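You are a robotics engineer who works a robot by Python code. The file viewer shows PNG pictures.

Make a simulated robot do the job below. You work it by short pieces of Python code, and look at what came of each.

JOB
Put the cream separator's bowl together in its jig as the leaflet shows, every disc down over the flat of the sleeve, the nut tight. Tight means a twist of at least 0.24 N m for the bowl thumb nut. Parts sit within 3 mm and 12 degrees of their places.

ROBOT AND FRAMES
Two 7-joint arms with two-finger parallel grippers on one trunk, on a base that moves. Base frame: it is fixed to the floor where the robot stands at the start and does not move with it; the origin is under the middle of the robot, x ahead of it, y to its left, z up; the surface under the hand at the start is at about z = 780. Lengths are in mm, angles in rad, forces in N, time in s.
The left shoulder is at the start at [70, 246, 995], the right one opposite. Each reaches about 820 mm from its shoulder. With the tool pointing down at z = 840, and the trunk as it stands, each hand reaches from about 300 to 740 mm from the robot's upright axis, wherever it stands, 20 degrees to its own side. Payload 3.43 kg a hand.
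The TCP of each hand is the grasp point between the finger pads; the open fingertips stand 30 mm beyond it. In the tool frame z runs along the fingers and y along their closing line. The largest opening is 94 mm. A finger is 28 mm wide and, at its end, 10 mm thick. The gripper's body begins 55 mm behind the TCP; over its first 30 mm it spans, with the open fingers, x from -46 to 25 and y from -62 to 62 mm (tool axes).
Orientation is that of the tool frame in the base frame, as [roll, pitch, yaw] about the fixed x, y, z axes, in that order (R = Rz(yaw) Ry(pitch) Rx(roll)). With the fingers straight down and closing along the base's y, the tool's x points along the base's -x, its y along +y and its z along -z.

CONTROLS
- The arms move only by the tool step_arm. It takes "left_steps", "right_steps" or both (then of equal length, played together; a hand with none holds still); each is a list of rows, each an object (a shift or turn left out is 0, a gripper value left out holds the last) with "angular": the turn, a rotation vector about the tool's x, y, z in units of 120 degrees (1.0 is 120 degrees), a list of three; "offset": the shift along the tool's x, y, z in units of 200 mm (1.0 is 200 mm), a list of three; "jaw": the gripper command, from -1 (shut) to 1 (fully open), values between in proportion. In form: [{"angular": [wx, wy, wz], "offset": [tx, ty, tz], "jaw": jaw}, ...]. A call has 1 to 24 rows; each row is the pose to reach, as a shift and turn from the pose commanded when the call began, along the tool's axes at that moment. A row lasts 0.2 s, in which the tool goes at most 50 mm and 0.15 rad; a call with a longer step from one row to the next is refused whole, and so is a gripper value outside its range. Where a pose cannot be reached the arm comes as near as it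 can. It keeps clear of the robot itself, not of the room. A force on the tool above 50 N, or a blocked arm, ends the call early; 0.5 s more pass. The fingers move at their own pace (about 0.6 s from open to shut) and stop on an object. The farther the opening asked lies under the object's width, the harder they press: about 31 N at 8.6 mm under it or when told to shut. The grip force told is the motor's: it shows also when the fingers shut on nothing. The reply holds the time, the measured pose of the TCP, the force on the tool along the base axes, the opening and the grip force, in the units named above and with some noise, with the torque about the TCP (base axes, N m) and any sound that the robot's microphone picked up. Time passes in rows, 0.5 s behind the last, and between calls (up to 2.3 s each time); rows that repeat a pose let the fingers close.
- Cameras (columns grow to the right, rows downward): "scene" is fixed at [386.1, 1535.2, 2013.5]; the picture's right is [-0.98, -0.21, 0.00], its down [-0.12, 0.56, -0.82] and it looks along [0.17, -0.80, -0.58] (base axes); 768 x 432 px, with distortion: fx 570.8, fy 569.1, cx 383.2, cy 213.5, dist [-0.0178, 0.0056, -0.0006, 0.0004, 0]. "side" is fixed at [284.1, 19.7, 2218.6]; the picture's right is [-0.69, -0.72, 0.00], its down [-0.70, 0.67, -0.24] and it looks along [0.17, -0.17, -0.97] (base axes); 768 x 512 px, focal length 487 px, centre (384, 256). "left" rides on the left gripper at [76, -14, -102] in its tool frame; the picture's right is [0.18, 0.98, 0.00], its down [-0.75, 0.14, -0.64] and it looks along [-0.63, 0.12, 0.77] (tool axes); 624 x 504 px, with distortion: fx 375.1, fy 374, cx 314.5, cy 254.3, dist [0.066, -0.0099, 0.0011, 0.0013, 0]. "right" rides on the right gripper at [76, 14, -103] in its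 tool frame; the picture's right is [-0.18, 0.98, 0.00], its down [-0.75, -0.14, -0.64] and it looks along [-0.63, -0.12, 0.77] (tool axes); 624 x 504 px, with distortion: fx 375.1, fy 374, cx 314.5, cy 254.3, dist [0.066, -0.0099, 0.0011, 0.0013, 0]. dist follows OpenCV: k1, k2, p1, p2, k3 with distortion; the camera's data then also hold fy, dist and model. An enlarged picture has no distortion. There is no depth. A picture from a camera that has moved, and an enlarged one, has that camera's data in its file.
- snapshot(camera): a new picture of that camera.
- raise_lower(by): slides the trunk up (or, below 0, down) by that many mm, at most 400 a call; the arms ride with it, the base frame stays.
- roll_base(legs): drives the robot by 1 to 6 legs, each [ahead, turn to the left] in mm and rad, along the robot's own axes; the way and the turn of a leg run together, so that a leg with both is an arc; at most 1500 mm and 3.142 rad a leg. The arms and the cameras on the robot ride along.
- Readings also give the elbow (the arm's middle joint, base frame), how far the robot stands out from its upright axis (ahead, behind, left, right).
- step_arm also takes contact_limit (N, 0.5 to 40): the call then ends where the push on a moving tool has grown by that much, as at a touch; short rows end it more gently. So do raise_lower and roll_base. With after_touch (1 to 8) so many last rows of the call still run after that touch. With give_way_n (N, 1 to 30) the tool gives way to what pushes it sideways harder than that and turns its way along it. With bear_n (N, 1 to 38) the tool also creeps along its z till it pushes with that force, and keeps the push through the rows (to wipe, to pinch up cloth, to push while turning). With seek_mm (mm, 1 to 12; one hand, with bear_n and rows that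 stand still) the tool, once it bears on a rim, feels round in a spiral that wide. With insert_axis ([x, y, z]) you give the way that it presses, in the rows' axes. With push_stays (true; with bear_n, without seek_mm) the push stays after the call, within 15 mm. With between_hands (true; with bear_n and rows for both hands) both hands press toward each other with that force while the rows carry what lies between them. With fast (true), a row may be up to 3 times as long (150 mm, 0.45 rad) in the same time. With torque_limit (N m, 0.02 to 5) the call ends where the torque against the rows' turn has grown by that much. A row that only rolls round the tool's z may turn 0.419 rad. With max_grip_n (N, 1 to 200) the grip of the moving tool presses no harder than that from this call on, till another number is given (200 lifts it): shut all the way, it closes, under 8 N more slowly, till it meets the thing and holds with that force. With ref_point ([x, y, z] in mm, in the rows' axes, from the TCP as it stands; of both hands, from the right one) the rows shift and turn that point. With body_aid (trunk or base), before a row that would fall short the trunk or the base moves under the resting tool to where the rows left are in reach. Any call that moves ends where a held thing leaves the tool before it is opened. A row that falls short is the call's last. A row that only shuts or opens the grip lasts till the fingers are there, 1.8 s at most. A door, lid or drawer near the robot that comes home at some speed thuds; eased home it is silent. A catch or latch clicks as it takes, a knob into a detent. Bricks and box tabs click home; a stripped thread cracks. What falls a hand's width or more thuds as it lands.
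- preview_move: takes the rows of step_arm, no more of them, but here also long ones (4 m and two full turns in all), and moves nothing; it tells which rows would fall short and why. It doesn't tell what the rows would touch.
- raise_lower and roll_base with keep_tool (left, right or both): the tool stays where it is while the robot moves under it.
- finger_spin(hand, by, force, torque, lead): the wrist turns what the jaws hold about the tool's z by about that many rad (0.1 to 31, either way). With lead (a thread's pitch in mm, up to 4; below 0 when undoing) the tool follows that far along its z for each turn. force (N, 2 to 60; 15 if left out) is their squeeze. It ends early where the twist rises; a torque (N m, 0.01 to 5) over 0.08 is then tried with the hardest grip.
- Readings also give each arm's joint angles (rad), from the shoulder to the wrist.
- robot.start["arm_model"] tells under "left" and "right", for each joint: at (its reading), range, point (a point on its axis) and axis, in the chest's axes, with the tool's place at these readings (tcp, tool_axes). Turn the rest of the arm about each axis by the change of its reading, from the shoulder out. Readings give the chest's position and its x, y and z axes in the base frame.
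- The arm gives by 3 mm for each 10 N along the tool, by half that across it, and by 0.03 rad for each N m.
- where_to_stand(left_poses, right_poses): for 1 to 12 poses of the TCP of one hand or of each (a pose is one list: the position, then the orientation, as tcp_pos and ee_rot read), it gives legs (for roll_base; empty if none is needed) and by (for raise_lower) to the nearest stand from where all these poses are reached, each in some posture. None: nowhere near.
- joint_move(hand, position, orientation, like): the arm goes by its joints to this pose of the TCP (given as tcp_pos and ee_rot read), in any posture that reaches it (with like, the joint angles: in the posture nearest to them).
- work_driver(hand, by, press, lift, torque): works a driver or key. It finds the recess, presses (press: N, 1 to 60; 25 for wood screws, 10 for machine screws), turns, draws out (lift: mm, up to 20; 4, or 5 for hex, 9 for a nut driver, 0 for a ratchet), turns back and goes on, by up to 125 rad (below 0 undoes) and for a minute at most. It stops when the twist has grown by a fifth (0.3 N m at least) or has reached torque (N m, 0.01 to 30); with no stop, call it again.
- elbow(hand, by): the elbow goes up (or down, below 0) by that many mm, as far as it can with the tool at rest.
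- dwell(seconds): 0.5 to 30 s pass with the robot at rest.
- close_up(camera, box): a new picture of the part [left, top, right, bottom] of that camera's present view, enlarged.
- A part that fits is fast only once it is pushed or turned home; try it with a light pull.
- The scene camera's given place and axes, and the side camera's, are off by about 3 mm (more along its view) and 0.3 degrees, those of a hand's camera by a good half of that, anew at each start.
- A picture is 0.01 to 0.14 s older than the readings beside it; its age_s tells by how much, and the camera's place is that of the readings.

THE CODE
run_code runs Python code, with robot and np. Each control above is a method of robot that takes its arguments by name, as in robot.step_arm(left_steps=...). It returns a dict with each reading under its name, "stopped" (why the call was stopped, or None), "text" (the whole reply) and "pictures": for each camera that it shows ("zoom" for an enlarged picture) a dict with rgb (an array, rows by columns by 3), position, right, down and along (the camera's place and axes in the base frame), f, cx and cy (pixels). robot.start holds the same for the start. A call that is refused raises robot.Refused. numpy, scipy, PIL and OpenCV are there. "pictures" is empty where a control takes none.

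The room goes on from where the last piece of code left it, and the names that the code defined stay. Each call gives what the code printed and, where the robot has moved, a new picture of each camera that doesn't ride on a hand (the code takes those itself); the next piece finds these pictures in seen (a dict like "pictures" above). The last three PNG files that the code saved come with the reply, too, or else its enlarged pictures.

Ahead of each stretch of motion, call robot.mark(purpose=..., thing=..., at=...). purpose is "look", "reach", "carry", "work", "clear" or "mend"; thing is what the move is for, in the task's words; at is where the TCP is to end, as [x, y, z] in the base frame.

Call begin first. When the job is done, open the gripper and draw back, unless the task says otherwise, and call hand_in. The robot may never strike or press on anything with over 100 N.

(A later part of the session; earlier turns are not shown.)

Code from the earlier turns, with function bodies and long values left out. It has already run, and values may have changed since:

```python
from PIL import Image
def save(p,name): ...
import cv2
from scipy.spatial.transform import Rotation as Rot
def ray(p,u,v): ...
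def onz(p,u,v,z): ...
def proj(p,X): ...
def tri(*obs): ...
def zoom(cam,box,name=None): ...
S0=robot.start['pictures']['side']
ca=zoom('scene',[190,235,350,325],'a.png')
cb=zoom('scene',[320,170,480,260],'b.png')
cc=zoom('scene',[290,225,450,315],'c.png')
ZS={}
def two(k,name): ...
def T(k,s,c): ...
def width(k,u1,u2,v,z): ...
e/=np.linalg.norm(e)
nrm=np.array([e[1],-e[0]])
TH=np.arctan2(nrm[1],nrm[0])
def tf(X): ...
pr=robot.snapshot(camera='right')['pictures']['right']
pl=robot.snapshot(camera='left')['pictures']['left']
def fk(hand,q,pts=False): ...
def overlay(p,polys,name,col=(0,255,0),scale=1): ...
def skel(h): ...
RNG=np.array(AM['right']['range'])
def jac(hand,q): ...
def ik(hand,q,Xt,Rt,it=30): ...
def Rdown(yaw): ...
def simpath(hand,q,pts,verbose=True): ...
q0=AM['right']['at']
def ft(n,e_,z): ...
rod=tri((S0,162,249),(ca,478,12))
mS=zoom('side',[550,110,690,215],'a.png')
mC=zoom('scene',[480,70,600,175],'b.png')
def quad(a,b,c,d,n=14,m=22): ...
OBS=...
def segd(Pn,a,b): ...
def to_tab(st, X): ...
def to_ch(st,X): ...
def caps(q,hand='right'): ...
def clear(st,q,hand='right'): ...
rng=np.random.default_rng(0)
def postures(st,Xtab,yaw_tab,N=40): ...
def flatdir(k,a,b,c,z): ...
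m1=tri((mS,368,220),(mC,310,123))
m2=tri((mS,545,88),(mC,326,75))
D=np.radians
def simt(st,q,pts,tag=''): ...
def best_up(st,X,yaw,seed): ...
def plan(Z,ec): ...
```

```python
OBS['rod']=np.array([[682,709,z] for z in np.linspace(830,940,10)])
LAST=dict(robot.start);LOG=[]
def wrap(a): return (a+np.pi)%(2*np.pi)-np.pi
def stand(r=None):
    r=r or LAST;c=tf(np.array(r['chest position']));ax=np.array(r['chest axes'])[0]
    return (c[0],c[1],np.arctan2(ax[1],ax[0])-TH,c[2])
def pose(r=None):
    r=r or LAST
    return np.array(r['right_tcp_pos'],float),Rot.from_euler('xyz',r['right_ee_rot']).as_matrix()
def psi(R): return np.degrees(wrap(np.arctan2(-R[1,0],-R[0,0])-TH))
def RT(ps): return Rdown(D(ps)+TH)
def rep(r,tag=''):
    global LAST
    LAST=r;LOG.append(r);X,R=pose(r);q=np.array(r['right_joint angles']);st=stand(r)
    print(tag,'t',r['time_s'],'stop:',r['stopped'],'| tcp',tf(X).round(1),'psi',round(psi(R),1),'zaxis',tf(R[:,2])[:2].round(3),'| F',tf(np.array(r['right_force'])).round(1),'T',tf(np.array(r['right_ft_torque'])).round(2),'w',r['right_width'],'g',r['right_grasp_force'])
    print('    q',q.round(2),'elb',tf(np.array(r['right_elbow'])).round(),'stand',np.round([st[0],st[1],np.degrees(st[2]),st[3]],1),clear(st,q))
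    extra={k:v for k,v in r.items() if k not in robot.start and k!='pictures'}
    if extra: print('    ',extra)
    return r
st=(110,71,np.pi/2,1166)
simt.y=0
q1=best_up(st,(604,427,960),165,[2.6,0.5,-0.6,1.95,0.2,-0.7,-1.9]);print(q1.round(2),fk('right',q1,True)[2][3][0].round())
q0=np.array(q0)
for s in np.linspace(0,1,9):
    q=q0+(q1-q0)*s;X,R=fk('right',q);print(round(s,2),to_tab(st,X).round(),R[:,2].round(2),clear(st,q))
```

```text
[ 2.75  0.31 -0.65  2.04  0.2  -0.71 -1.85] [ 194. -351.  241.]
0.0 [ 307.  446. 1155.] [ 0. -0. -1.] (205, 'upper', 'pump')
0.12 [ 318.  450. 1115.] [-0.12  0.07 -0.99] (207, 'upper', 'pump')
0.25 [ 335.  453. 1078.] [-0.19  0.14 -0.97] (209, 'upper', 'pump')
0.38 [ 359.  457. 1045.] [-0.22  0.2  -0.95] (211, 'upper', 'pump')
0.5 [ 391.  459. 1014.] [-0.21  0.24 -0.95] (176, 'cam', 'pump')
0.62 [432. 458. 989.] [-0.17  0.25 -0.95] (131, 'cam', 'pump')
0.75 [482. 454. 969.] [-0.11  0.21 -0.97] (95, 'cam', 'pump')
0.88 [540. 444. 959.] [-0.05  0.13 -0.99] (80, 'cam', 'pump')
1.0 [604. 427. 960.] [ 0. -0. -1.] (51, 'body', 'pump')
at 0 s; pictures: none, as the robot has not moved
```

```python
robot.mark(purpose='reach',thing='bowl ring',at=ft(604,427,960).round().tolist())
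rep(robot.raise_lower(by=170),'raise')
rep(robot.roll_base(legs=[[131,0],[0,float(np.pi/2+TH)]]),'drive')
print(LAST['text'])
```

```text
raise t 2.5 stop: None | tcp [ 421.5   38.  1152.8] psi 33.2 zaxis [0.002 0.001] | F [-0.7  0.3  0.1] T [ 0.01 -0.   -0.02] w 94.1 g 0.0
    q [ 2.96  0.74  0.62  2.13 -0.22 -1.66  1.33] elb [ 346. -288. 1381.] stand [  -0.5   -0.9   33.  1165.3] (168, 'fing', 'pump')
drive t 6.5 stop: None | tcp [ 306.9  448.7 1154.3] psi 90.4 zaxis [ 0.001 -0.001] | F [ 0.6 -0.2  0.8] T [-0.03 -0.02  0.  ] w 94.1 g 0.0
    q [ 2.96  0.74  0.62  2.13 -0.21 -1.66  1.32] elb [ 539.  209. 1381.] stand [ 111.6   72.4   90.3 1164.6] (203, 'upper', 'pump')
time_s: 6.5
left_tcp_pos: [238.6, 590.3, 1242.6]
left_ee_rot: [-3.141, 0.0, -2.141]
left_force: [0.4, -0.4, 0.1]
left_ft_torque: [-0.01, 0.0, -0.01]
left_width: 93.9
left_grasp_force: 0.2
left_joint angles: [2.707, 0.044, 0.11, 1.173, 0.508, -1.868, 0.679]
left_elbow: [34.3, 320.1, 1413.6]
right_tcp_pos: [501.9, 208.8, 1154.3]
right_ee_rot: [-3.141, -0.001, -2.14]
right_force: [0.4, -0.5, 0.8]
right_ft_torque: [-0.04, 0.0, 0.0]
right_width: 94.1
right_grasp_force: 0.0
right_joint angles: [2.96, 0.74, 0.623, 2.129, -0.213, -1.663, 1.325]
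right_elbow: [566.1, -118.7, 1380.7]
trunk travel left (down, up): [-745.0, 95.0]
robot x, y, heading: [135.2, 2.1, 0.998]
stands out: [613.0, 272.0, 309.0, 507.0]
chest position: [133.0, -0.1, 1164.6]
chest axes: [[0.5402, 0.8415, -0.0002], [-0.8415, 0.5402, 0.0005], [0.0005, 0.0, 1.0]]
at 7 s; pictures: scene, side
```

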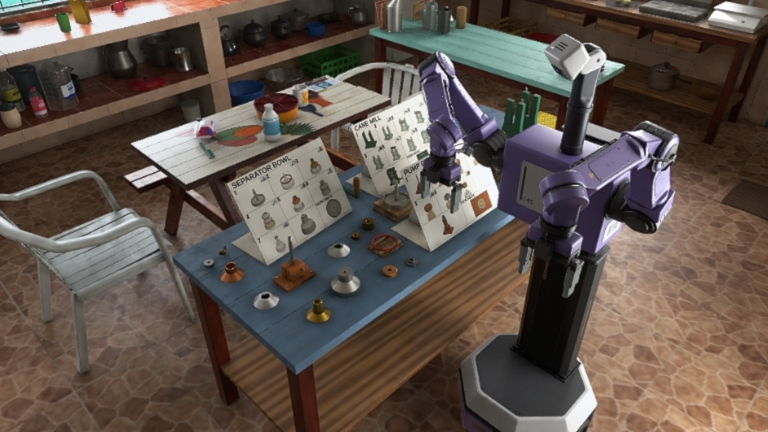

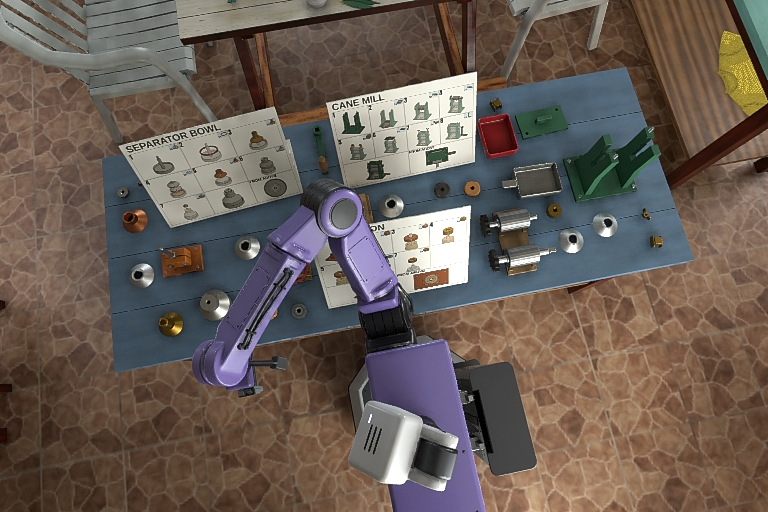

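```python
jC=zoom('scene',[360,175,440,225],'c.png')
def eul(R): return Rot.from_matrix(R).as_euler('xyz').tolist()
rep(robot.joint_move(hand='right',position=ft(604,427,960).tolist(),orientation=eul(RT(165)),like=q1.tolist()),'jm')
def snap(name=None):
    p=robot.snapshot(camera='right')['pictures']['right']
    if name: save(p,name)
    return p
def camtool(p,r=None):
    X,R=pose(r);return (R.T@(p['position']-X)).round(1),(R.T@np.array([p['right'],p['down'],p['along']]).T).T.round(4)
h1=snap('a.png');print(camtool(h1))
print(camtool(pr,robot.start))
```

```text
jm t 10.3 stop: None | tcp [603.5 427.4 959.7] psi 165.1 zaxis [0.003 0.001] | F [-0.1 -0.6 -0.3] T [-0.02  0.03  0.02] w 94.1 g 0.1
    q [ 2.78  0.33 -0.66  2.05  0.14 -0.7  -1.81] elb [ 468.  260. 1405.] stand [ 111.    72.4   90.3 1164.4] (52, 'body', 'pump')
(array([  77. ,   14.1, -103.1]), array([[-0.185,  0.983, -0.002],
       [-0.752, -0.143, -0.643],
       [-0.632, -0.117,  0.766]]))
(array([  78.2,   13.9, -102.4]), array([[-0.186,  0.982, -0.001],
       [-0.754, -0.144, -0.64 ],
       [-0.629, -0.119,  0.768]]))
at 10 s; pictures: scene, side, c.png, a.png
```

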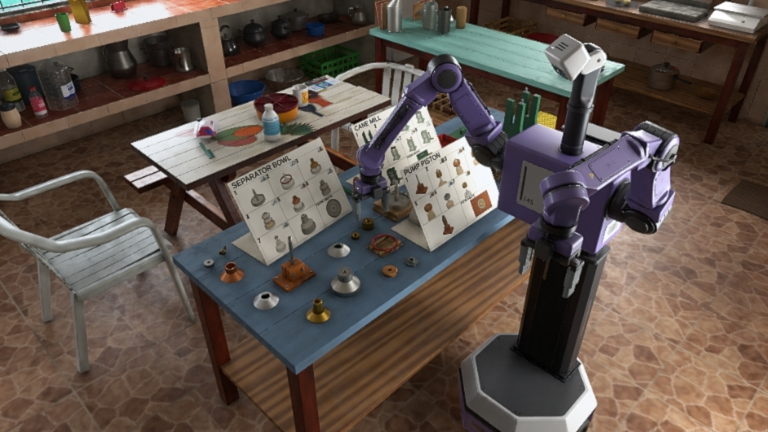

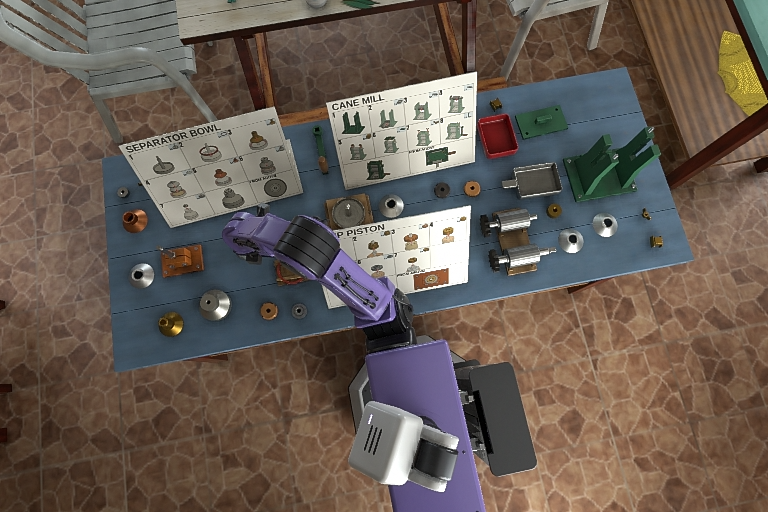

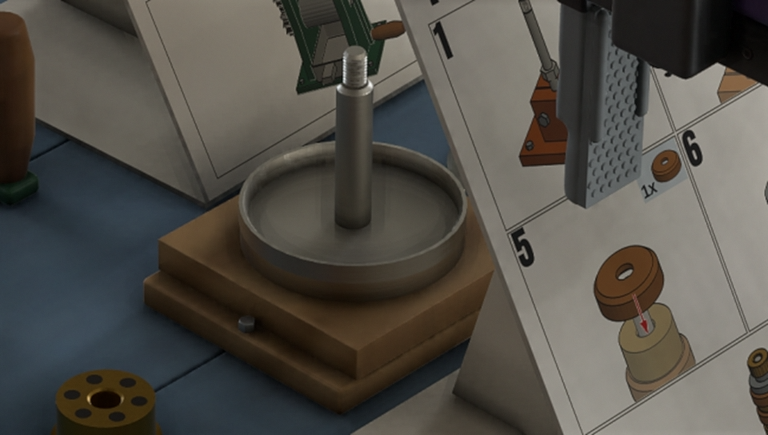

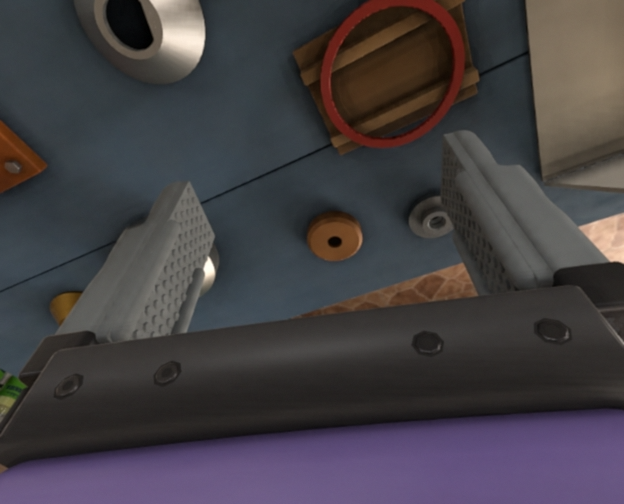

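```python
from scipy.optimize import least_squares
from scipy.ndimage import map_coordinates, gaussian_filter
def ftv(X): return ft(*X)
def circ(C,r,a=None,tilt=(0,0)):
    a=np.linspace(0,2*np.pi,121) if a is None else np.asarray(a)
    dn=r*np.cos(a);de=r*np.sin(a)
    T_=np.c_[C[0]+dn,C[1]+de,C[2]+tilt[0]*dn+tilt[1]*de]
    return np.c_[T_[:,:1]*nrm+T_[:,1:2]*e,T_[:,2]]
def edges(p,C,r,arcs=((0,360),),w=8,step=3,sig=1.0,minq=2.0,sign=0,tilt=(0,0)):
    a=np.concatenate([D(np.arange(a0,a1,step)) for a0,a1 in arcs])
    return edges_pts(p,proj(p,circ(C,r,a,tilt)),proj(p,circ(C,r,a+0.01,tilt)),proj(p,circ(C,r+0.1,a,tilt)),w,sig,minq,sign)
def edges_pts(p,uv,uv2,uvo,w=8,sig=1.0,minq=2.0,sign=0):
    key='_g%.1f'%sig
    if key not in p: p[key]=gaussian_filter(p['rgb'].astype(float),(sig,sig,0))
    G=p[key];H,W=G.shape[:2]
    t=uv2-uv;t/=np.linalg.norm(t,axis=1)[:,None];nn=np.c_[t[:,1],-t[:,0]];nn*=np.sign(((uvo-uv)*nn).sum(1))[:,None]
    s=np.arange(-w,w+0.01,0.25);out=[]
    for c,n_,t_ in zip(uv,nn,t):
        pts=c+s[:,None]*n_
        if pts.min()<2 or pts[:,0].max()>W-3 or pts[:,1].max()>H-3: continue
        v=np.mean([np.stack([map_coordinates(G[...,k],[pts[:,1]+o*t_[1],pts[:,0]+o*t_[0]],order=1) for k in range(3)],1) for o in (-1,0,1)],0)
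        g=(v[4:]-v[:-4]);m=np.linalg.norm(g,axis=1) if sign==0 else sign*g.sum(1)/1.73
        i=int(np.argmax(m))
        if m[i]<minq or i<2 or i>len(m)-3: continue
        lo,hi=max(i-4,0),min(i+5,len(m));ww=np.maximum(m[lo:hi]-0.7*m[i],0)
        out.append(c+n_*((s[2:-2][lo:hi]*ww).sum()/ww.sum()))
    return np.array(out).reshape(-1,2)
def rays(p,uv):
    uv=np.asarray(uv,float).reshape(-1,2)
    if p.get('dist') is not None:
        K=np.array([[p['f'],0,p['cx']],[0,p.get('fy',p['f']),p['cy']],[0,0,1.]]);xy=cv2.undistortPoints(uv[:,None,:],K,np.array(p['dist'],float))[:,0]
    else: xy=np.c_[(uv[:,0]-p['cx'])/p['f'],(uv[:,1]-p['cy'])/p.get('fy',p['f'])]
    d=np.array(p['along'])+xy[:,:1]*np.array(p['right'])+xy[:,1:]*np.array(p['down'])
    return tf(np.array(p['position'])),np.c_[d[:,:2]@nrm,d[:,:2]@e,d[:,2]]
def onplane(od,C,tilt=(0,0)):
    o,d=od;N=np.array([-tilt[0],-tilt[1],1.]);return o+d*((np.array(C)-o)@N/(d@N))[:,None]
def cres(od,C,r,tilt=(0,0)): return np.linalg.norm(onplane(od,C,tilt)-np.array(C),axis=1)-r
def fitc(obs,C,r,free='nez',fs=0.15):
    ods=[rays(p,uv) for p,uv in obs];x0=np.array([*C,r],float);idx=['nezr'.index(c) for c in free]
    def f(x):
        y=x0.copy();y[idx]=x;return np.concatenate([cres(od,y[:3],y[3]) for od in ods])
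    s=least_squares(f,x0[idx],loss='cauchy',f_scale=fs);y=x0.copy();y[idx]=s.x
    return y[:3],y[3],round(float(np.median(np.abs(s.fun))),3),len(s.fun)
def track(p,C,r,free='ne',arcs=((0,360),),ws=(14,6,3),**kw):
    for w in ws:
        uv=edges(p,C,r,arcs,w,**kw);C,r,res,n=fitc([(p,uv)],C,r,free,fs=max(0.15,w*0.05))
    return C,r,res,uv
def zoomat(cam,pfull,X,half,name=None):
    uv=proj(pfull,np.vstack([circ(X,half)]));lo=uv.min(0);hi=uv.max(0);H,W=pfull['rgb'].shape[:2]
    return zoom(cam,[max(lo[0],0),max(lo[1],0),min(hi[0],W),min(hi[1],H)],name)
def show(p,circs=(),pts=(),name='a.png',scale=1,polys=()):
    im=overlay(p,[circ(*c[:2],tilt=c[2] if len(c)>2 else (0,0)) for c in circs]+list(polys),None,scale=scale)
    for uv in pts:
        for u,v in uv: cv2.circle(im,(int(round((u+.5)*scale-.5)),int(round((v+.5)*scale-.5))),1,(255,0,255),-1)
    if name: Image.fromarray(im).save(name)
    return im
X,er=tri((h1,334,241),(pl,205,137));print('washer',tf(X),er)
X,er=tri((h1,334,241),(pl,205,137),(cc,478,215));print('washer+scene',tf(X),er)
z1=zoom('right',[290,0,490,161],'b.png');print({k:v for k,v in z1.items() if k!='rgb'},z1['rgb'].shape)
print(tf(onz(h1,393,70,795)),tf(onz(pl,70,150,795)),tf(tri((h1,393,70),(pl,70,150))[0]))
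```

```text
washer [476.904 468.146 792.895] [0.0, 0.0]
washer+scene [479.007 471.898 787.764] [5.6, 3.4, 7.7]
{'position': array([ 779.7,  -37.2, 1063. ]), 'right': array([-0.853, -0.522,  0.   ]), 'down': array([-0.401,  0.655,  0.641]), 'along': array([-0.335,  0.547, -0.767]), 'f': 1189.3, 'cx': 77.5, 'cy': 790.9, 'age_s': 0.034} (503, 624, 3)
[591.58  376.559 795.   ] [586.46  375.488 795.   ] [590.093 375.497 790.466]
at 10 s; pictures: b.png
```

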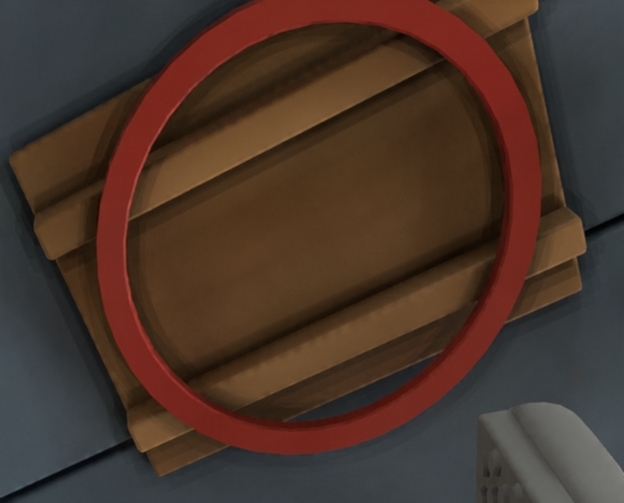

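```python
CMD=[ft(604,427,960),RT(165)];JAW=[1.0]
from scipy.spatial.transform import Slerp
def jaw_of(w): return float(np.clip(w/47-1,-1,1))
def mkpath(wps,v=45,w=0.135,ease=True,rad=60,psi0=None):
    """wps: (n,e,z,psi) in the table frame; gives rows of (X_base,R)"""
    X0=tf(CMD[0]);p0=psi(CMD[1]) if psi0 is None else psi0
    if psi0 is None: p0=p0+360*round((PSI[0]-p0)/360)
    K=[np.r_[X0,p0]]+[np.array(p,float) for p in wps];pts=[K[0]]
    for i in range(1,len(K)-1):
        a,b,c=K[i-1],K[i],K[i+1];la=np.linalg.norm((a-b)[:3]);lc=np.linalg.norm((c-b)[:3])
        A=b+(a-b)*min(rad/max(la,1e-6),0.5);C=b+(c-b)*min(rad/max(lc,1e-6),0.5)
        pts+=[(1-t)**2*A+2*t*(1-t)*b+t*t*C for t in np.linspace(0,1,12)]
    pts.append(K[-1]);pts=np.array(pts);d=np.diff(pts,axis=0)
    c=np.r_[0,np.cumsum(np.maximum(np.linalg.norm(d[:,:3],axis=1)/v,np.abs(D(d[:,3]))/w)+1e-9)];L=c[-1]
    if ease and L>1.2:
        N=int(np.ceil(L+1.6));sp_=np.ones(N);sp_[0]=0.55;sp_[-1]=0.3;sp_[-2]=0.65
        s=np.cumsum(sp_)/sp_.sum()*L
    else:
        N=max(int(np.ceil(L)),1);s=np.linspace(0,L,N+1)[1:]
    return np.array([np.interp(s,c,pts[:,k]) for k in range(4)]).T
PSI=[165.]
def rows_of(path,jaws=None):
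    X0,R0=CMD;rows=[]
    for i,p in enumerate(path):
        X=ft(*p[:3]);R=RT(p[3])
        row={'offset':(R0.T@(X-X0)/200).tolist(),'angular':(Rot.from_matrix(R0.T@R).as_rotvec()/D(120)).tolist()}
        if jaws is not None: row['jaw']=float(jaws[i])
        rows.append(row)
    return rows
def predict(path,st=None,q=None):
    st=st or stand();q=np.array(LAST['right_joint angles'] if q is None else q);cl=(1e9,);worst=0
    for p in path:
        q,er=ik('right',q,to_ch(st,p[:3]),Rdown(D(p[3])-st[2]));worst=max(worst,er);cl=min(cl,clear(st,q))
    print('   predict q',q.round(2),'err',round(worst,1),cl,'rows',len(path));return q,worst,cl
def sync():
    X,R=pose();CMD[0]=X;CMD[1]=R;PSI[0]=psi(R)+360*round((PSI[0]-psi(R))/360)
def run(path,width=None,tag='',hold=0,jaw_from=0,**kw):
    path=np.vstack([path]+[path[-1:]]*hold);N=len(path);jaws=None
    if width is not None:
        j1=jaw_of(width);jaws=[JAW[0] if i<jaw_from else j1 for i in range(N)];JAW[0]=j1
    i=0
    while i<N:
        j=min(i+24,N)
        while abs(path[j-1][3]-PSI[0])>170: j-=1
        r=robot.step_arm(right_steps=rows_of(path[i:j],None if jaws is None else jaws[i:j]),**kw)
        CMD[0]=ft(*path[j-1][:3]);CMD[1]=RT(path[j-1][3]);PSI[0]=path[j-1][3];i=j
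        if r['stopped'] or i>=N: rep(r,tag)
        if r['stopped']: sync();break
    return r
def go(wps,width=None,tag='',hold=0,v=45,minclear=12,jaw_from=0,rad=60,**kw):
    path=mkpath(wps,v=v,rad=rad);q,er,cl=predict(path)
    assert er<1 and cl[0]>=minclear,'not clear'
    return run(path,width,tag,hold,jaw_from,**kw)
RC=np.array([590.5,376.]);pin=RC+43*np.array([np.cos(D(75)),np.sin(D(75))])
robot.mark(purpose='reach',thing='bowl ring',at=ft(*pin,826).round().tolist())
go([(*pin,865,165)],width=30,tag='down')
h2=snap('a.png');print(camtool(h2))
z2=zoomat('right',h2,(*RC,797),52,'b.png')
```

```text
predict q [ 2.55  0.49 -0.58  2.02  0.06 -0.43 -1.89] err 0.0 (45, 'body', 'pump') rows 4
down t 11.5 stop: None | tcp [602.9 418.5 864.2] psi 165.1 zaxis [0.001 0.   ] | F [-0.9  0.  -0.8] T [-0.01  0.03  0.  ] w 30.4 g 0.0
    q [ 2.55  0.49 -0.58  2.02  0.04 -0.43 -1.87] elb [ 509.  301. 1353.] stand [ 111.3   72.5   90.3 1164.4] (48, 'body', 'pump')
     {"right joints allow a turn about the tool's z of": [5.585, -1.92]}
(array([  76.3,   17.2, -104.3]), array([[-0.188,  0.982,  0.   ],
       [-0.752, -0.144, -0.643],
       [-0.632, -0.121,  0.766]]))
at 12 s; pictures: scene, side, a.png, b.png
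```

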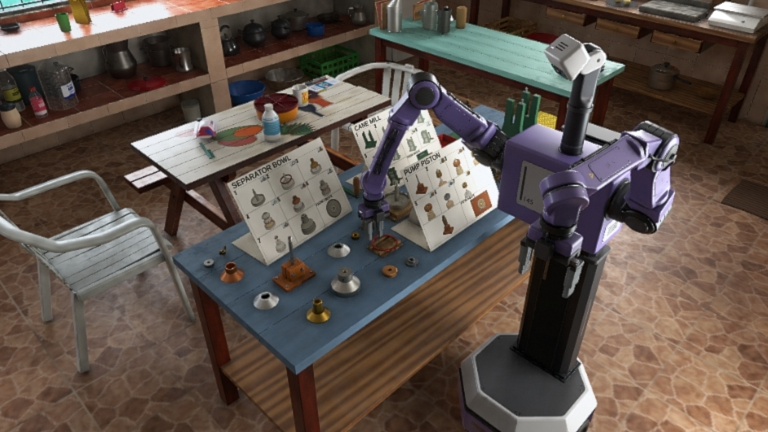

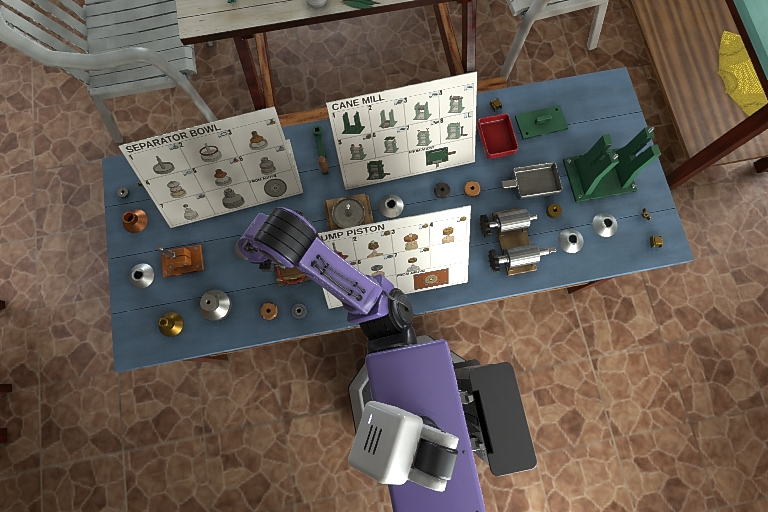

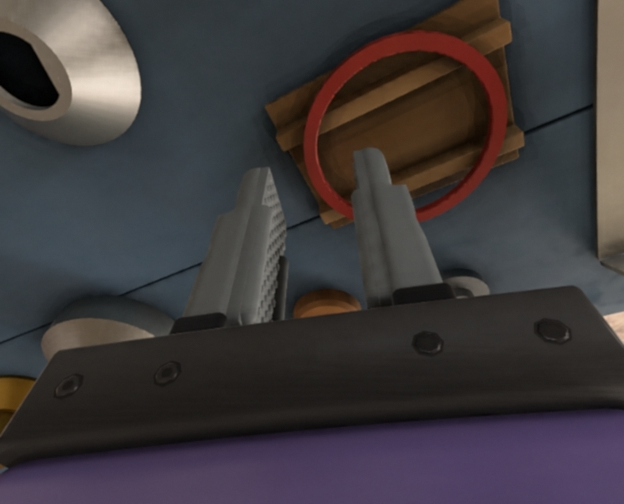

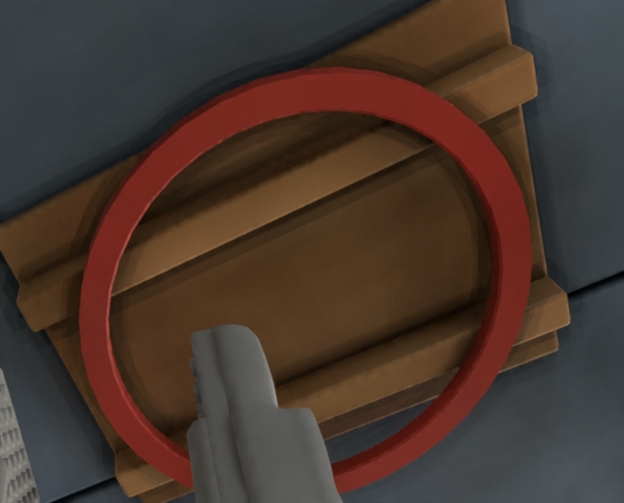

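```python
def camcmd(p,X,R): return (R.T@(p['position']-X)).round(1),(R.T@np.array([p['right'],p['down'],p['along']]).T).T.round(4)
np.set_printoptions(precision=4,suppress=True,linewidth=170)
print(camcmd(h1,ft(604,427,960),RT(165)));print(camcmd(h2,*CMD))
def fkbase(r):
    X,R=fk('right',r['right_joint angles']);A=np.array(r['chest axes']).T
    return A@X+np.array(r['chest position']),A@R
for p,r in ((pr,robot.start),(h1,LOG[-2]),(h2,LOG[-1])): print(camcmd(p,*fkbase(r)),tf(fkbase(r)[0]))
def redpts(p):
    im=gaussian_filter(p['rgb'].astype(float),(0.7,0.7,0));s=(im[...,0]+1)/(im[...,1]+6)
    m=(s>2.05).astype(np.uint8);cs,_=cv2.findContours(m,cv2.RETR_LIST,cv2.CHAIN_APPROX_NONE)
    m2=cv2.resize(s.astype(np.float32),None,fx=4,fy=4,interpolation=cv2.INTER_LINEAR)>2.05
    cs,_=cv2.findContours(m2.astype(np.uint8),cv2.RETR_LIST,cv2.CHAIN_APPROX_NONE)
    uv=np.vstack([c[::12,0] for c in cs if len(c)>200]).astype(float);uv=(uv+0.5)/4-0.5
    H,W=s.shape;return uv[(uv[:,0]>2)&(uv[:,1]>2)&(uv[:,0]<W-3)&(uv[:,1]<H-3)]
def ringres(od,C,ro,ri,h,tilt=(0,0)):
    rt=cres(od,C,0,tilt);rb=cres(od,np.array(C)-[0,0,h],0,tilt)
    a=np.minimum(rt,rb)-ro;b=np.maximum(rt,rb)-ri
    return np.where(np.abs(a)<np.abs(b),a,b)
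ods=[rays(p,redpts(p)) for p in (z1,z2)]
f=lambda x:np.concatenate([ringres(od,x[:3],x[3],x[4],x[5]) for od in ods])
s=least_squares(f,[590.5,376,797,45.5,39.5,4],loss='cauchy',f_scale=0.3);print(s.x,np.median(np.abs(s.fun)))
RG=s.x
for od in ods+[rays(pl,redpts(pl))]:
    s2=least_squares(lambda x:ringres(od,x,*RG[3:]),RG[:3],loss='cauchy',f_scale=0.3);print(s2.x,np.median(np.abs(s2.fun)))
show(z2,[(RG[:3],RG[3]),(RG[:3],RG[4]),(RG[:3]-[0,0,RG[5]],RG[4])],[redpts(z2)],'a.png',scale=1.5)
zf=zoom('right',[200,130,420,307],'b.png')
```

```text
(array([  76.1,   13.9, -103. ]), array([[-0.1822,  0.9833, -0.0001],
       [-0.7546, -0.14  , -0.6411],
       [-0.6304, -0.1167,  0.7675]]))
(array([  77.3,   15.8, -103.6]), array([[-0.1853,  0.9827,  0.0009],
       [-0.7533, -0.1414, -0.6423],
       [-0.6311, -0.1197,  0.7665]]))
(array([  77.3,   13.8, -101.4]), array([[-0.1841,  0.9829, -0.0005],
       [-0.7541, -0.1417, -0.6413],
       [-0.6303, -0.1177,  0.7673]])) [421.3648  38.9438 985.018 ]
(array([  76.3,   14.5, -102.8]), array([[-0.1845,  0.9829, -0.0024],
       [-0.753 , -0.1429, -0.6423],
       [-0.6316, -0.1167,  0.7665]])) [604.1741 427.5791 960.1254]
(array([  75.8,   16.7, -103.1]), array([[-0.1829,  0.9831, -0.0019],
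       [-0.753 , -0.1412, -0.6428],
       [-0.6323, -0.1161,  0.7661]])) [603.5292 418.4341 865.4952]
[589.9476 380.2949 802.7459  44.4707  38.6101  -3.3778] 0.22501860666790208
[589.9335 380.4012 802.7011] 0.07302844862784852
[589.3912 378.5181 801.2533] 0.08652355272510448
[588.2659 380.8327 804.7327] 8.25319984036027
at 12 s; pictures: a.png, b.png
```

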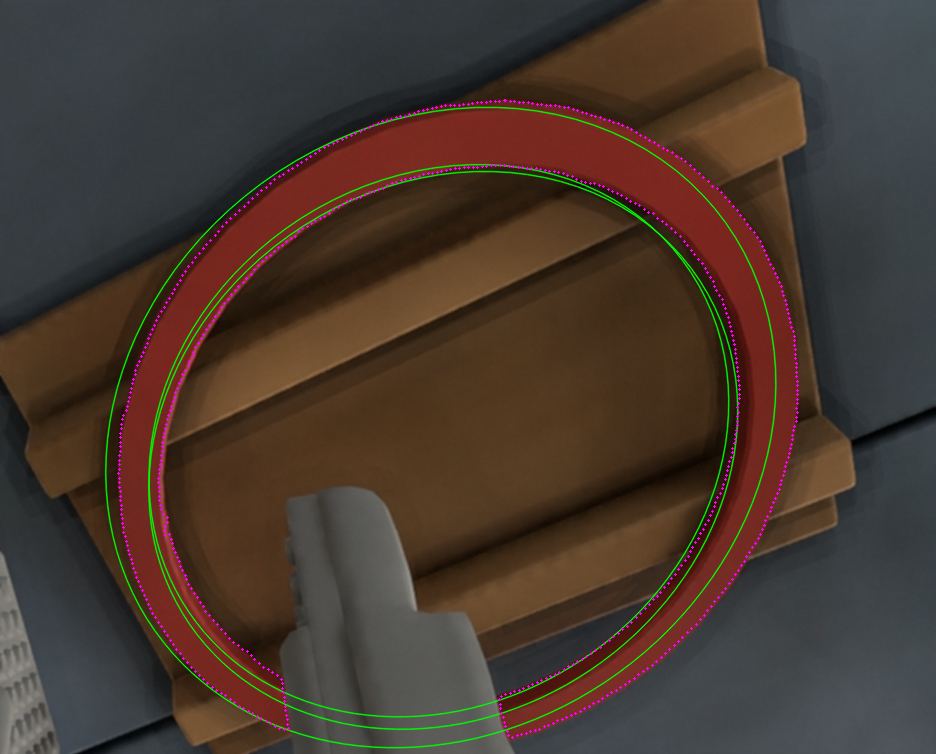

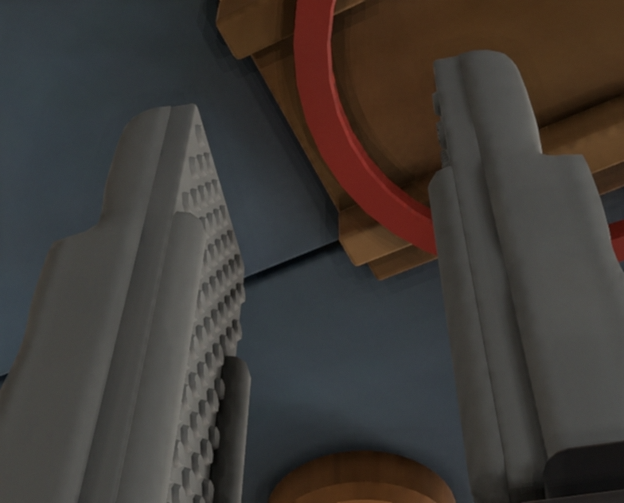

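```python
def camR(az,ti):
    az,ti=D(az),D(ti);h=np.array([-np.cos(az),-np.sin(az),0]);z=np.array([0,0,1.])
    return np.array([[-np.sin(az),np.cos(az),0],h*np.cos(ti)-z*np.sin(ti),h*np.sin(ti)+z*np.cos(ti)]).T
NOM=(np.array([76.3,14.2,-102.7]),camR(10.6,39.93))
EXT=[NOM[0].copy(),NOM[1].copy()]
def fused(p,r=None,cmd=None,wc=1.5):
    r=r or LAST;cmd=cmd or CMD
    Rc=np.array([p['right'],p['down'],p['along']]).T@NOM[1].T;Rc=Rot.from_matrix(Rc).as_matrix()
    L=[(cmd[0],cmd[1],wc),(*pose(r),1),(*fkbase(r),0.6),(p['position']-Rc@NOM[0],Rc,1)]
    w=np.array([l[2] for l in L]);X=sum(l[0]*l[2] for l in L)/w.sum()
    R=Rot.from_matrix([l[1] for l in L]).mean(w).as_matrix()
    return X,R
def setpose(p,X,R):
    p['tool']=(X,R);p['position']=X+R@EXT[0];M=R@EXT[1];p['right'],p['down'],p['along']=M.T;return p
def fix(p,r=None,cmd=None):
    if 'raw' not in p: p['raw']={k:p[k] for k in ('position','right','down','along')};p['tool']=fused(p['raw'],r,cmd)
    return setpose(p,*p['tool'])
for p in (h1,z1): fix(p,LOG[-2],(ft(604,427,960),RT(165)))
for p in (h2,z2,zf): fix(p)
def tproj(p,Xt): X,R=p['tool'];return proj(p,X+np.atleast_2d(Xt)@R.T)
def tray(p,u,v):
    o,d=ray(p,u,v);X,R=p['tool'];return R.T@(o-X),R.T@d
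def tplane(p,u,v,ax,val):
    o,d=tray(p,u,v);return o+d*(val-o[ax])/d[ax]
def finger_polys(p,w):
    X,R=p['tool'];out=[]
    for s in(-1,1):
        y=s*w/2;out.append(X+np.array([[14,y,-20],[14,y,30],[-14,y,30],[-14,y,-20]])@R.T);out.append(X+np.array([[14,y,30],[14,y+s*10,30],[14,y+s*10,10]])@R.T)
    return out
overlay(zf,finger_polys(zf,30.2),'a.png',scale=2);overlay(h1,finger_polys(h1,94),'b.png',scale=2)
print('L tip',tplane(zf,195,104,2,30),tplane(h1,189,181,2,30),'far',tplane(zf,245,277,2,30),tplane(h1,215,236,2,30))
print('R tip',tplane(zf,433,60,2,30),tplane(z1,478,415,2,30))
ods=[rays(p,redpts(p)) for p in (z1,z2)]
s=least_squares(f,[590.5,376,797,45.5,39.5,4],loss='cauchy',f_scale=0.3,bounds=([0,0,0,0,0,1],[1e4]*6));print(s.x,np.median(np.abs(s.fun)));RG=s.x
for od in ods:
    s2=least_squares(lambda x:ringres(od,x,*RG[3:]),RG[:3],loss='cauchy',f_scale=0.3);print(s2.x,np.median(np.abs(s2.fun)))
```

```text
L tip [ 13.6031 -15.4389  30.    ] [ 13.3227 -47.8548  30.    ] far [-15.7715 -15.4477  30.    ] [-14.3896 -47.48    30.    ]
R tip [13.9626 17.0411 30.    ] [14.0881 49.4409 30.    ]
[588.4705 380.2241 801.4963  45.1606  39.2767   3.6358] 0.10732417767362534
[588.5773 380.373  801.695 ] 0.08123505129202258
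[588.3155 379.9821 801.2115] 0.09057193848244083
at 12 s; pictures: a.png, b.png
```

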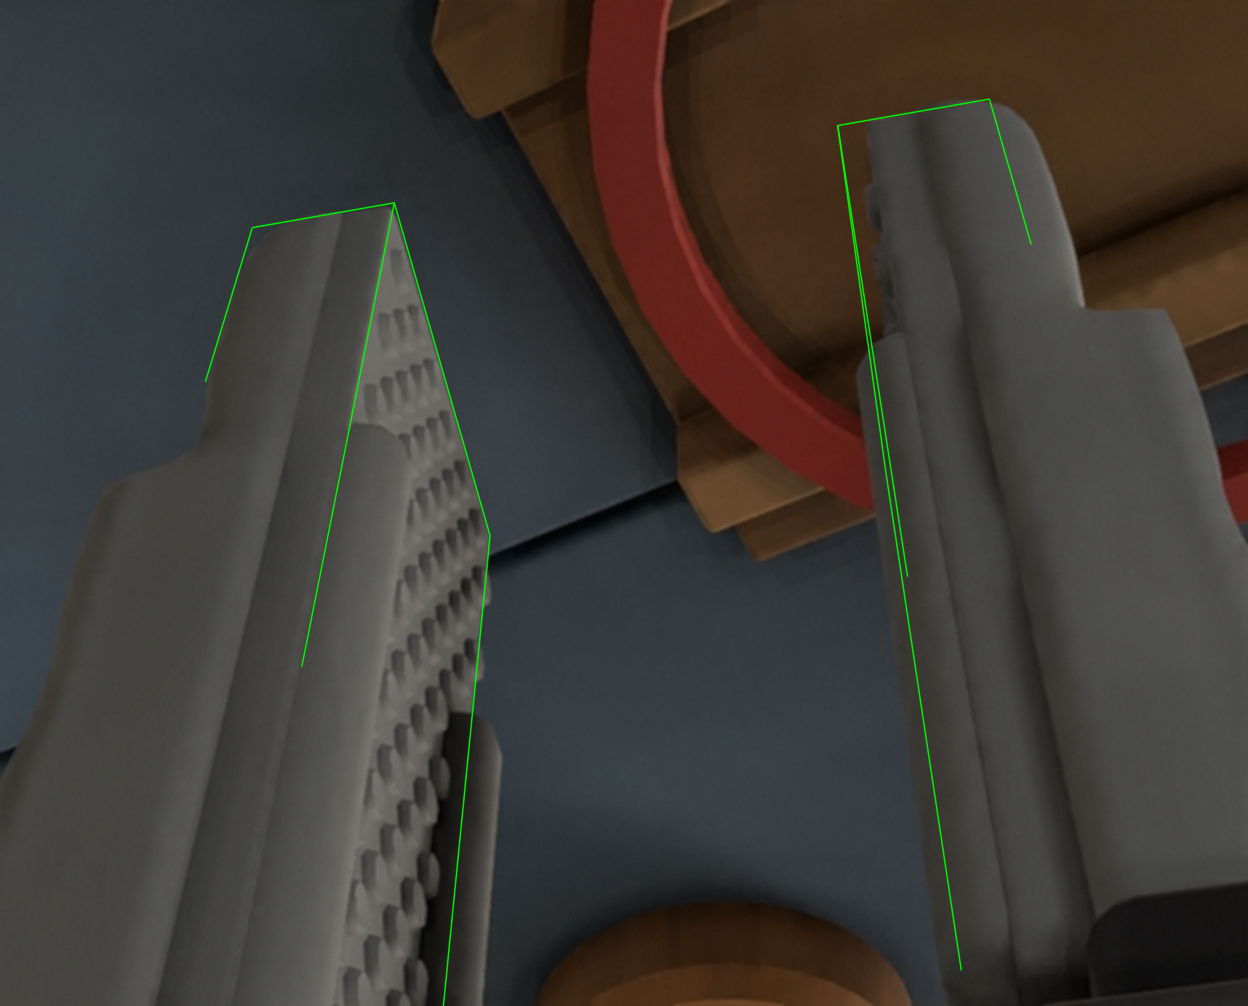

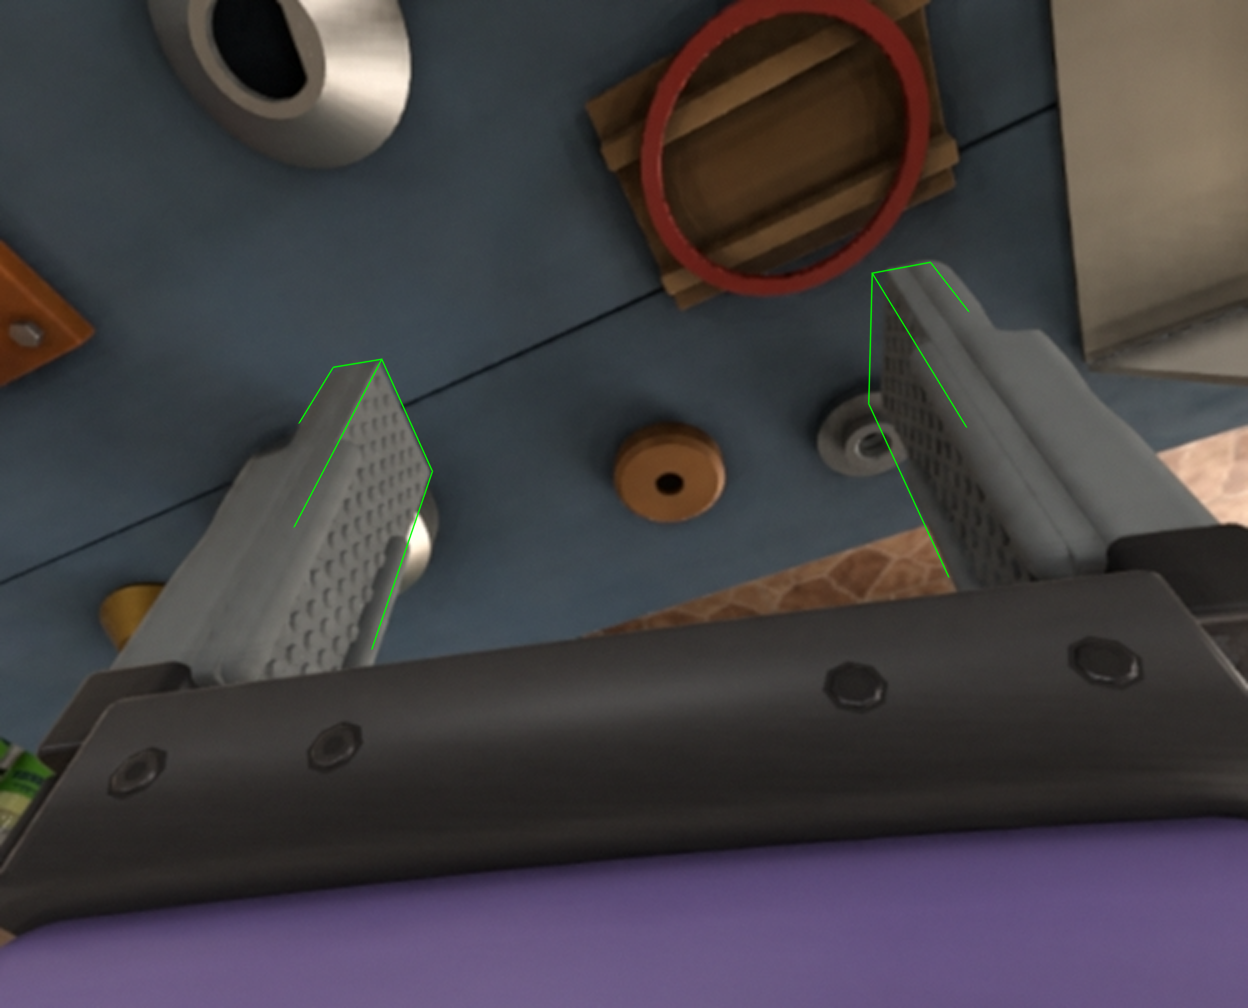

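```python
np.set_printoptions(precision=3,suppress=True,linewidth=170)
EXT[0]=np.array([76.0,13.2,-101.1])
for p in (h1,z1,h2,z2,zf): fix(p)
ods=[rays(p,redpts(p)) for p in (z1,z2)]
s=least_squares(f,RG,loss='cauchy',f_scale=0.3,bounds=([0,0,0,0,0,1],[1e4]*6));print(s.x,np.median(np.abs(s.fun)));RG=s.x
rm=(RG[3]+RG[4])/2
pin=RG[:2]+(rm-1.2)*np.array([np.cos(D(75)),np.sin(D(75))])
print(pin, tf(h2['tool'][0])-tf(CMD[0]))
go([(*pin,RG[2]+27,165)],width=22,tag='astride',v=25,contact_limit=4)
h3=fix(snap('a.png'));z3=fix(zoomat('right',h3,RG[:3],50,'b.png'))
od=rays(z3,redpts(z3));s2=least_squares(lambda x:ringres(od,x,*RG[3:]),RG[:3],loss='cauchy',f_scale=0.3);print(s2.x,np.median(np.abs(s2.fun)))
def intool(p,C): X,R=p['tool'];return R.T@(ft(*C)-X)
print('ring in tool',intool(z3,s2.x))
```

```text
[588.44  381.268 799.897  45.16   39.277   3.636] 0.10732889863544415
[599.057 420.889] [ 0.733 -0.031  0.108]
   predict q [ 2.42  0.55 -0.51  1.97  0.02 -0.35 -1.89] err 0.0 (48, 'wrist', 'pump') rows 4
astride t 13.5 stop: None | tcp [599.7 420.7 827. ] psi 165.1 zaxis [0.001 0.   ] | F [-0.7  0.2 -0.7] T [ 0.03 -0.01  0.01] w 22.2 g 0.1
    q [ 2.42  0.55 -0.51  1.96  0.02 -0.35 -1.88] elb [ 520.  323. 1327.] stand [ 111.3   72.5   90.3 1164.4] (52, 'wrist', 'pump')
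     {"right joints allow a turn about the tool's z of": [5.76, -2.094]}
[588.138 381.18  799.389] 0.09232260735276299
ring in tool [-0.68  41.304 27.628]
at 14 s; pictures: scene, side, a.png, b.png
```

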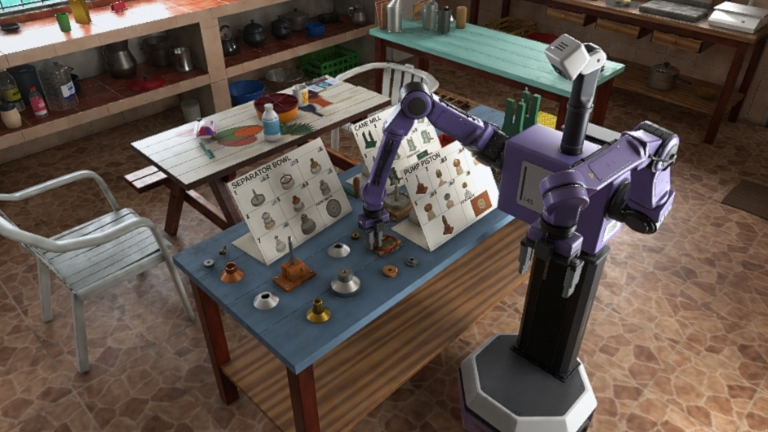

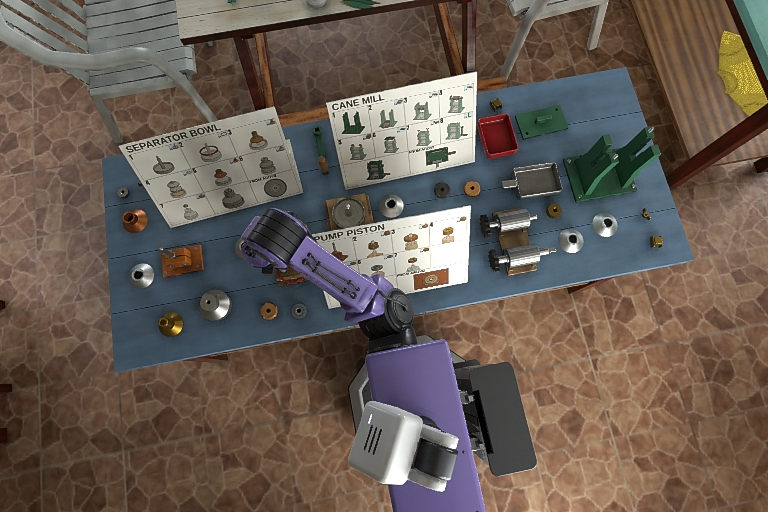

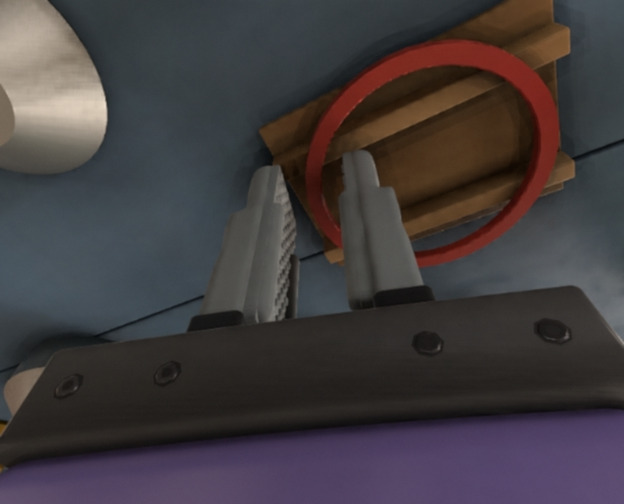

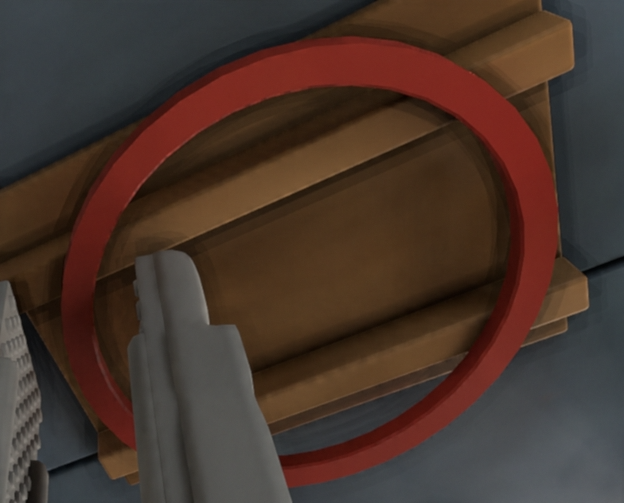

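```python
def here(dn=0,de=0,dz=0,dp=0):
    X=tf(CMD[0]);return np.array([X[0]+dn,X[1]+de,X[2]+dz,PSI[0]+dp])
run(np.array([here(dz=-1.4)]*6),width=0,jaw_from=1,tag='pinch',max_grip_n=18)
z4=fix(zoomat('right',h3,RG[:3],52,'b.png'))
def ringfit(p,C):
    od=rays(p,redpts(p));s2=least_squares(lambda x:ringres(od,x[:3],*RG[3:],tilt=x[3:]),[*C,0,0],loss='cauchy',f_scale=0.3);print('ring',s2.x,np.median(np.abs(s2.fun)),'in tool',intool(p,s2.x[:3]));return s2.x
ringfit(z4,RG[:3])
```

```text
pinch t 15.4 stop: None | tcp [599.3 421.3 825.7] psi 165.1 zaxis [0.001 0.   ] | F [ 0.2  0.8 -1.2] T [0.02 0.   0.03] w 6.8 g 25.2
    q [ 2.42  0.55 -0.51  1.96  0.01 -0.35 -1.88] elb [ 519.  321. 1326.] stand [ 111.2   72.3   90.3 1164.4] (51, 'wrist', 'pump')
     {'left_mean force': [0.08, 0.01, 0.05], 'right_mean force': [-0.07, 0.01, 0.05], "right joints allow a turn about the tool's z of": [5.76, -2.094]}
ring [590.064 380.063 794.538   0.081  -0.103] 0.3102284659079295 in tool [ 1.784 41.943 30.99 ]
at 15 s; pictures: scene, side, b.png
```

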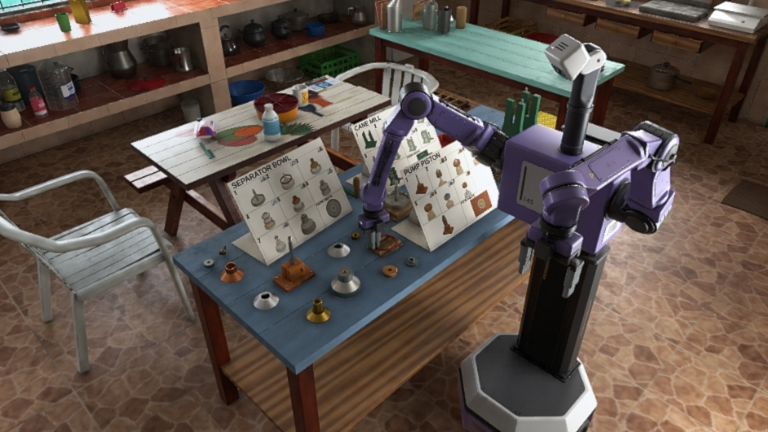

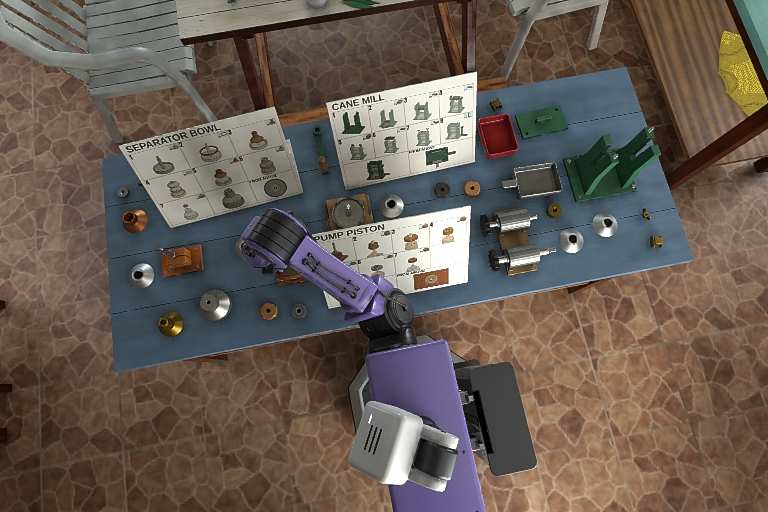

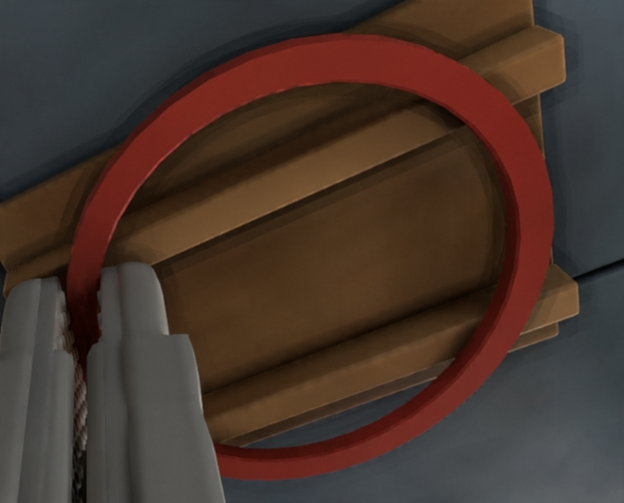

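```python
def ringfit(p,C,pts=None):
    uv=redpts(p) if pts is None else pts;od=rays(p,uv)
    a=least_squares(lambda x:ringres(od,x[:3],*RG[3:]),C,loss='cauchy',f_scale=1.0)
    a=least_squares(lambda x:ringres(od,x[:3],*RG[3:]),a.x,loss='cauchy',f_scale=0.2)
    b=least_squares(lambda x:ringres(od,x[:3],*RG[3:],tilt=x[3:]/50),[*a.x,0,0],loss='cauchy',f_scale=0.2)
    print('flat',a.x,round(np.median(np.abs(a.fun)),3),intool(p,a.x),'| tilt',b.x[:3],b.x[3:]/50,round(np.median(np.abs(b.fun)),3),intool(p,b.x[:3]))
    return a.x,np.r_[b.x[:3],b.x[3:]/50]
ringfit(z3,RG[:3]);a,b=ringfit(z4,RG[:3])
show(z4,[(a,RG[3]),(a,RG[4])],[redpts(z4)],'a.png',scale=1.5)
```

```text
flat [588.134 381.172 799.378] 0.092 [-0.681 41.313 27.639] | tilt [588.193 381.178 799.55 ] [0.003 0.002] 0.084 [-0.627 41.291 27.467]
flat [590.458 380.811 799.709] 0.084 [ 1.972 41.118 25.819] | tilt [590.472 380.821 799.743] [ 0.001 -0.   ] 0.084 [ 1.982 41.105 25.785]
at 15 s; pictures: a.png
```

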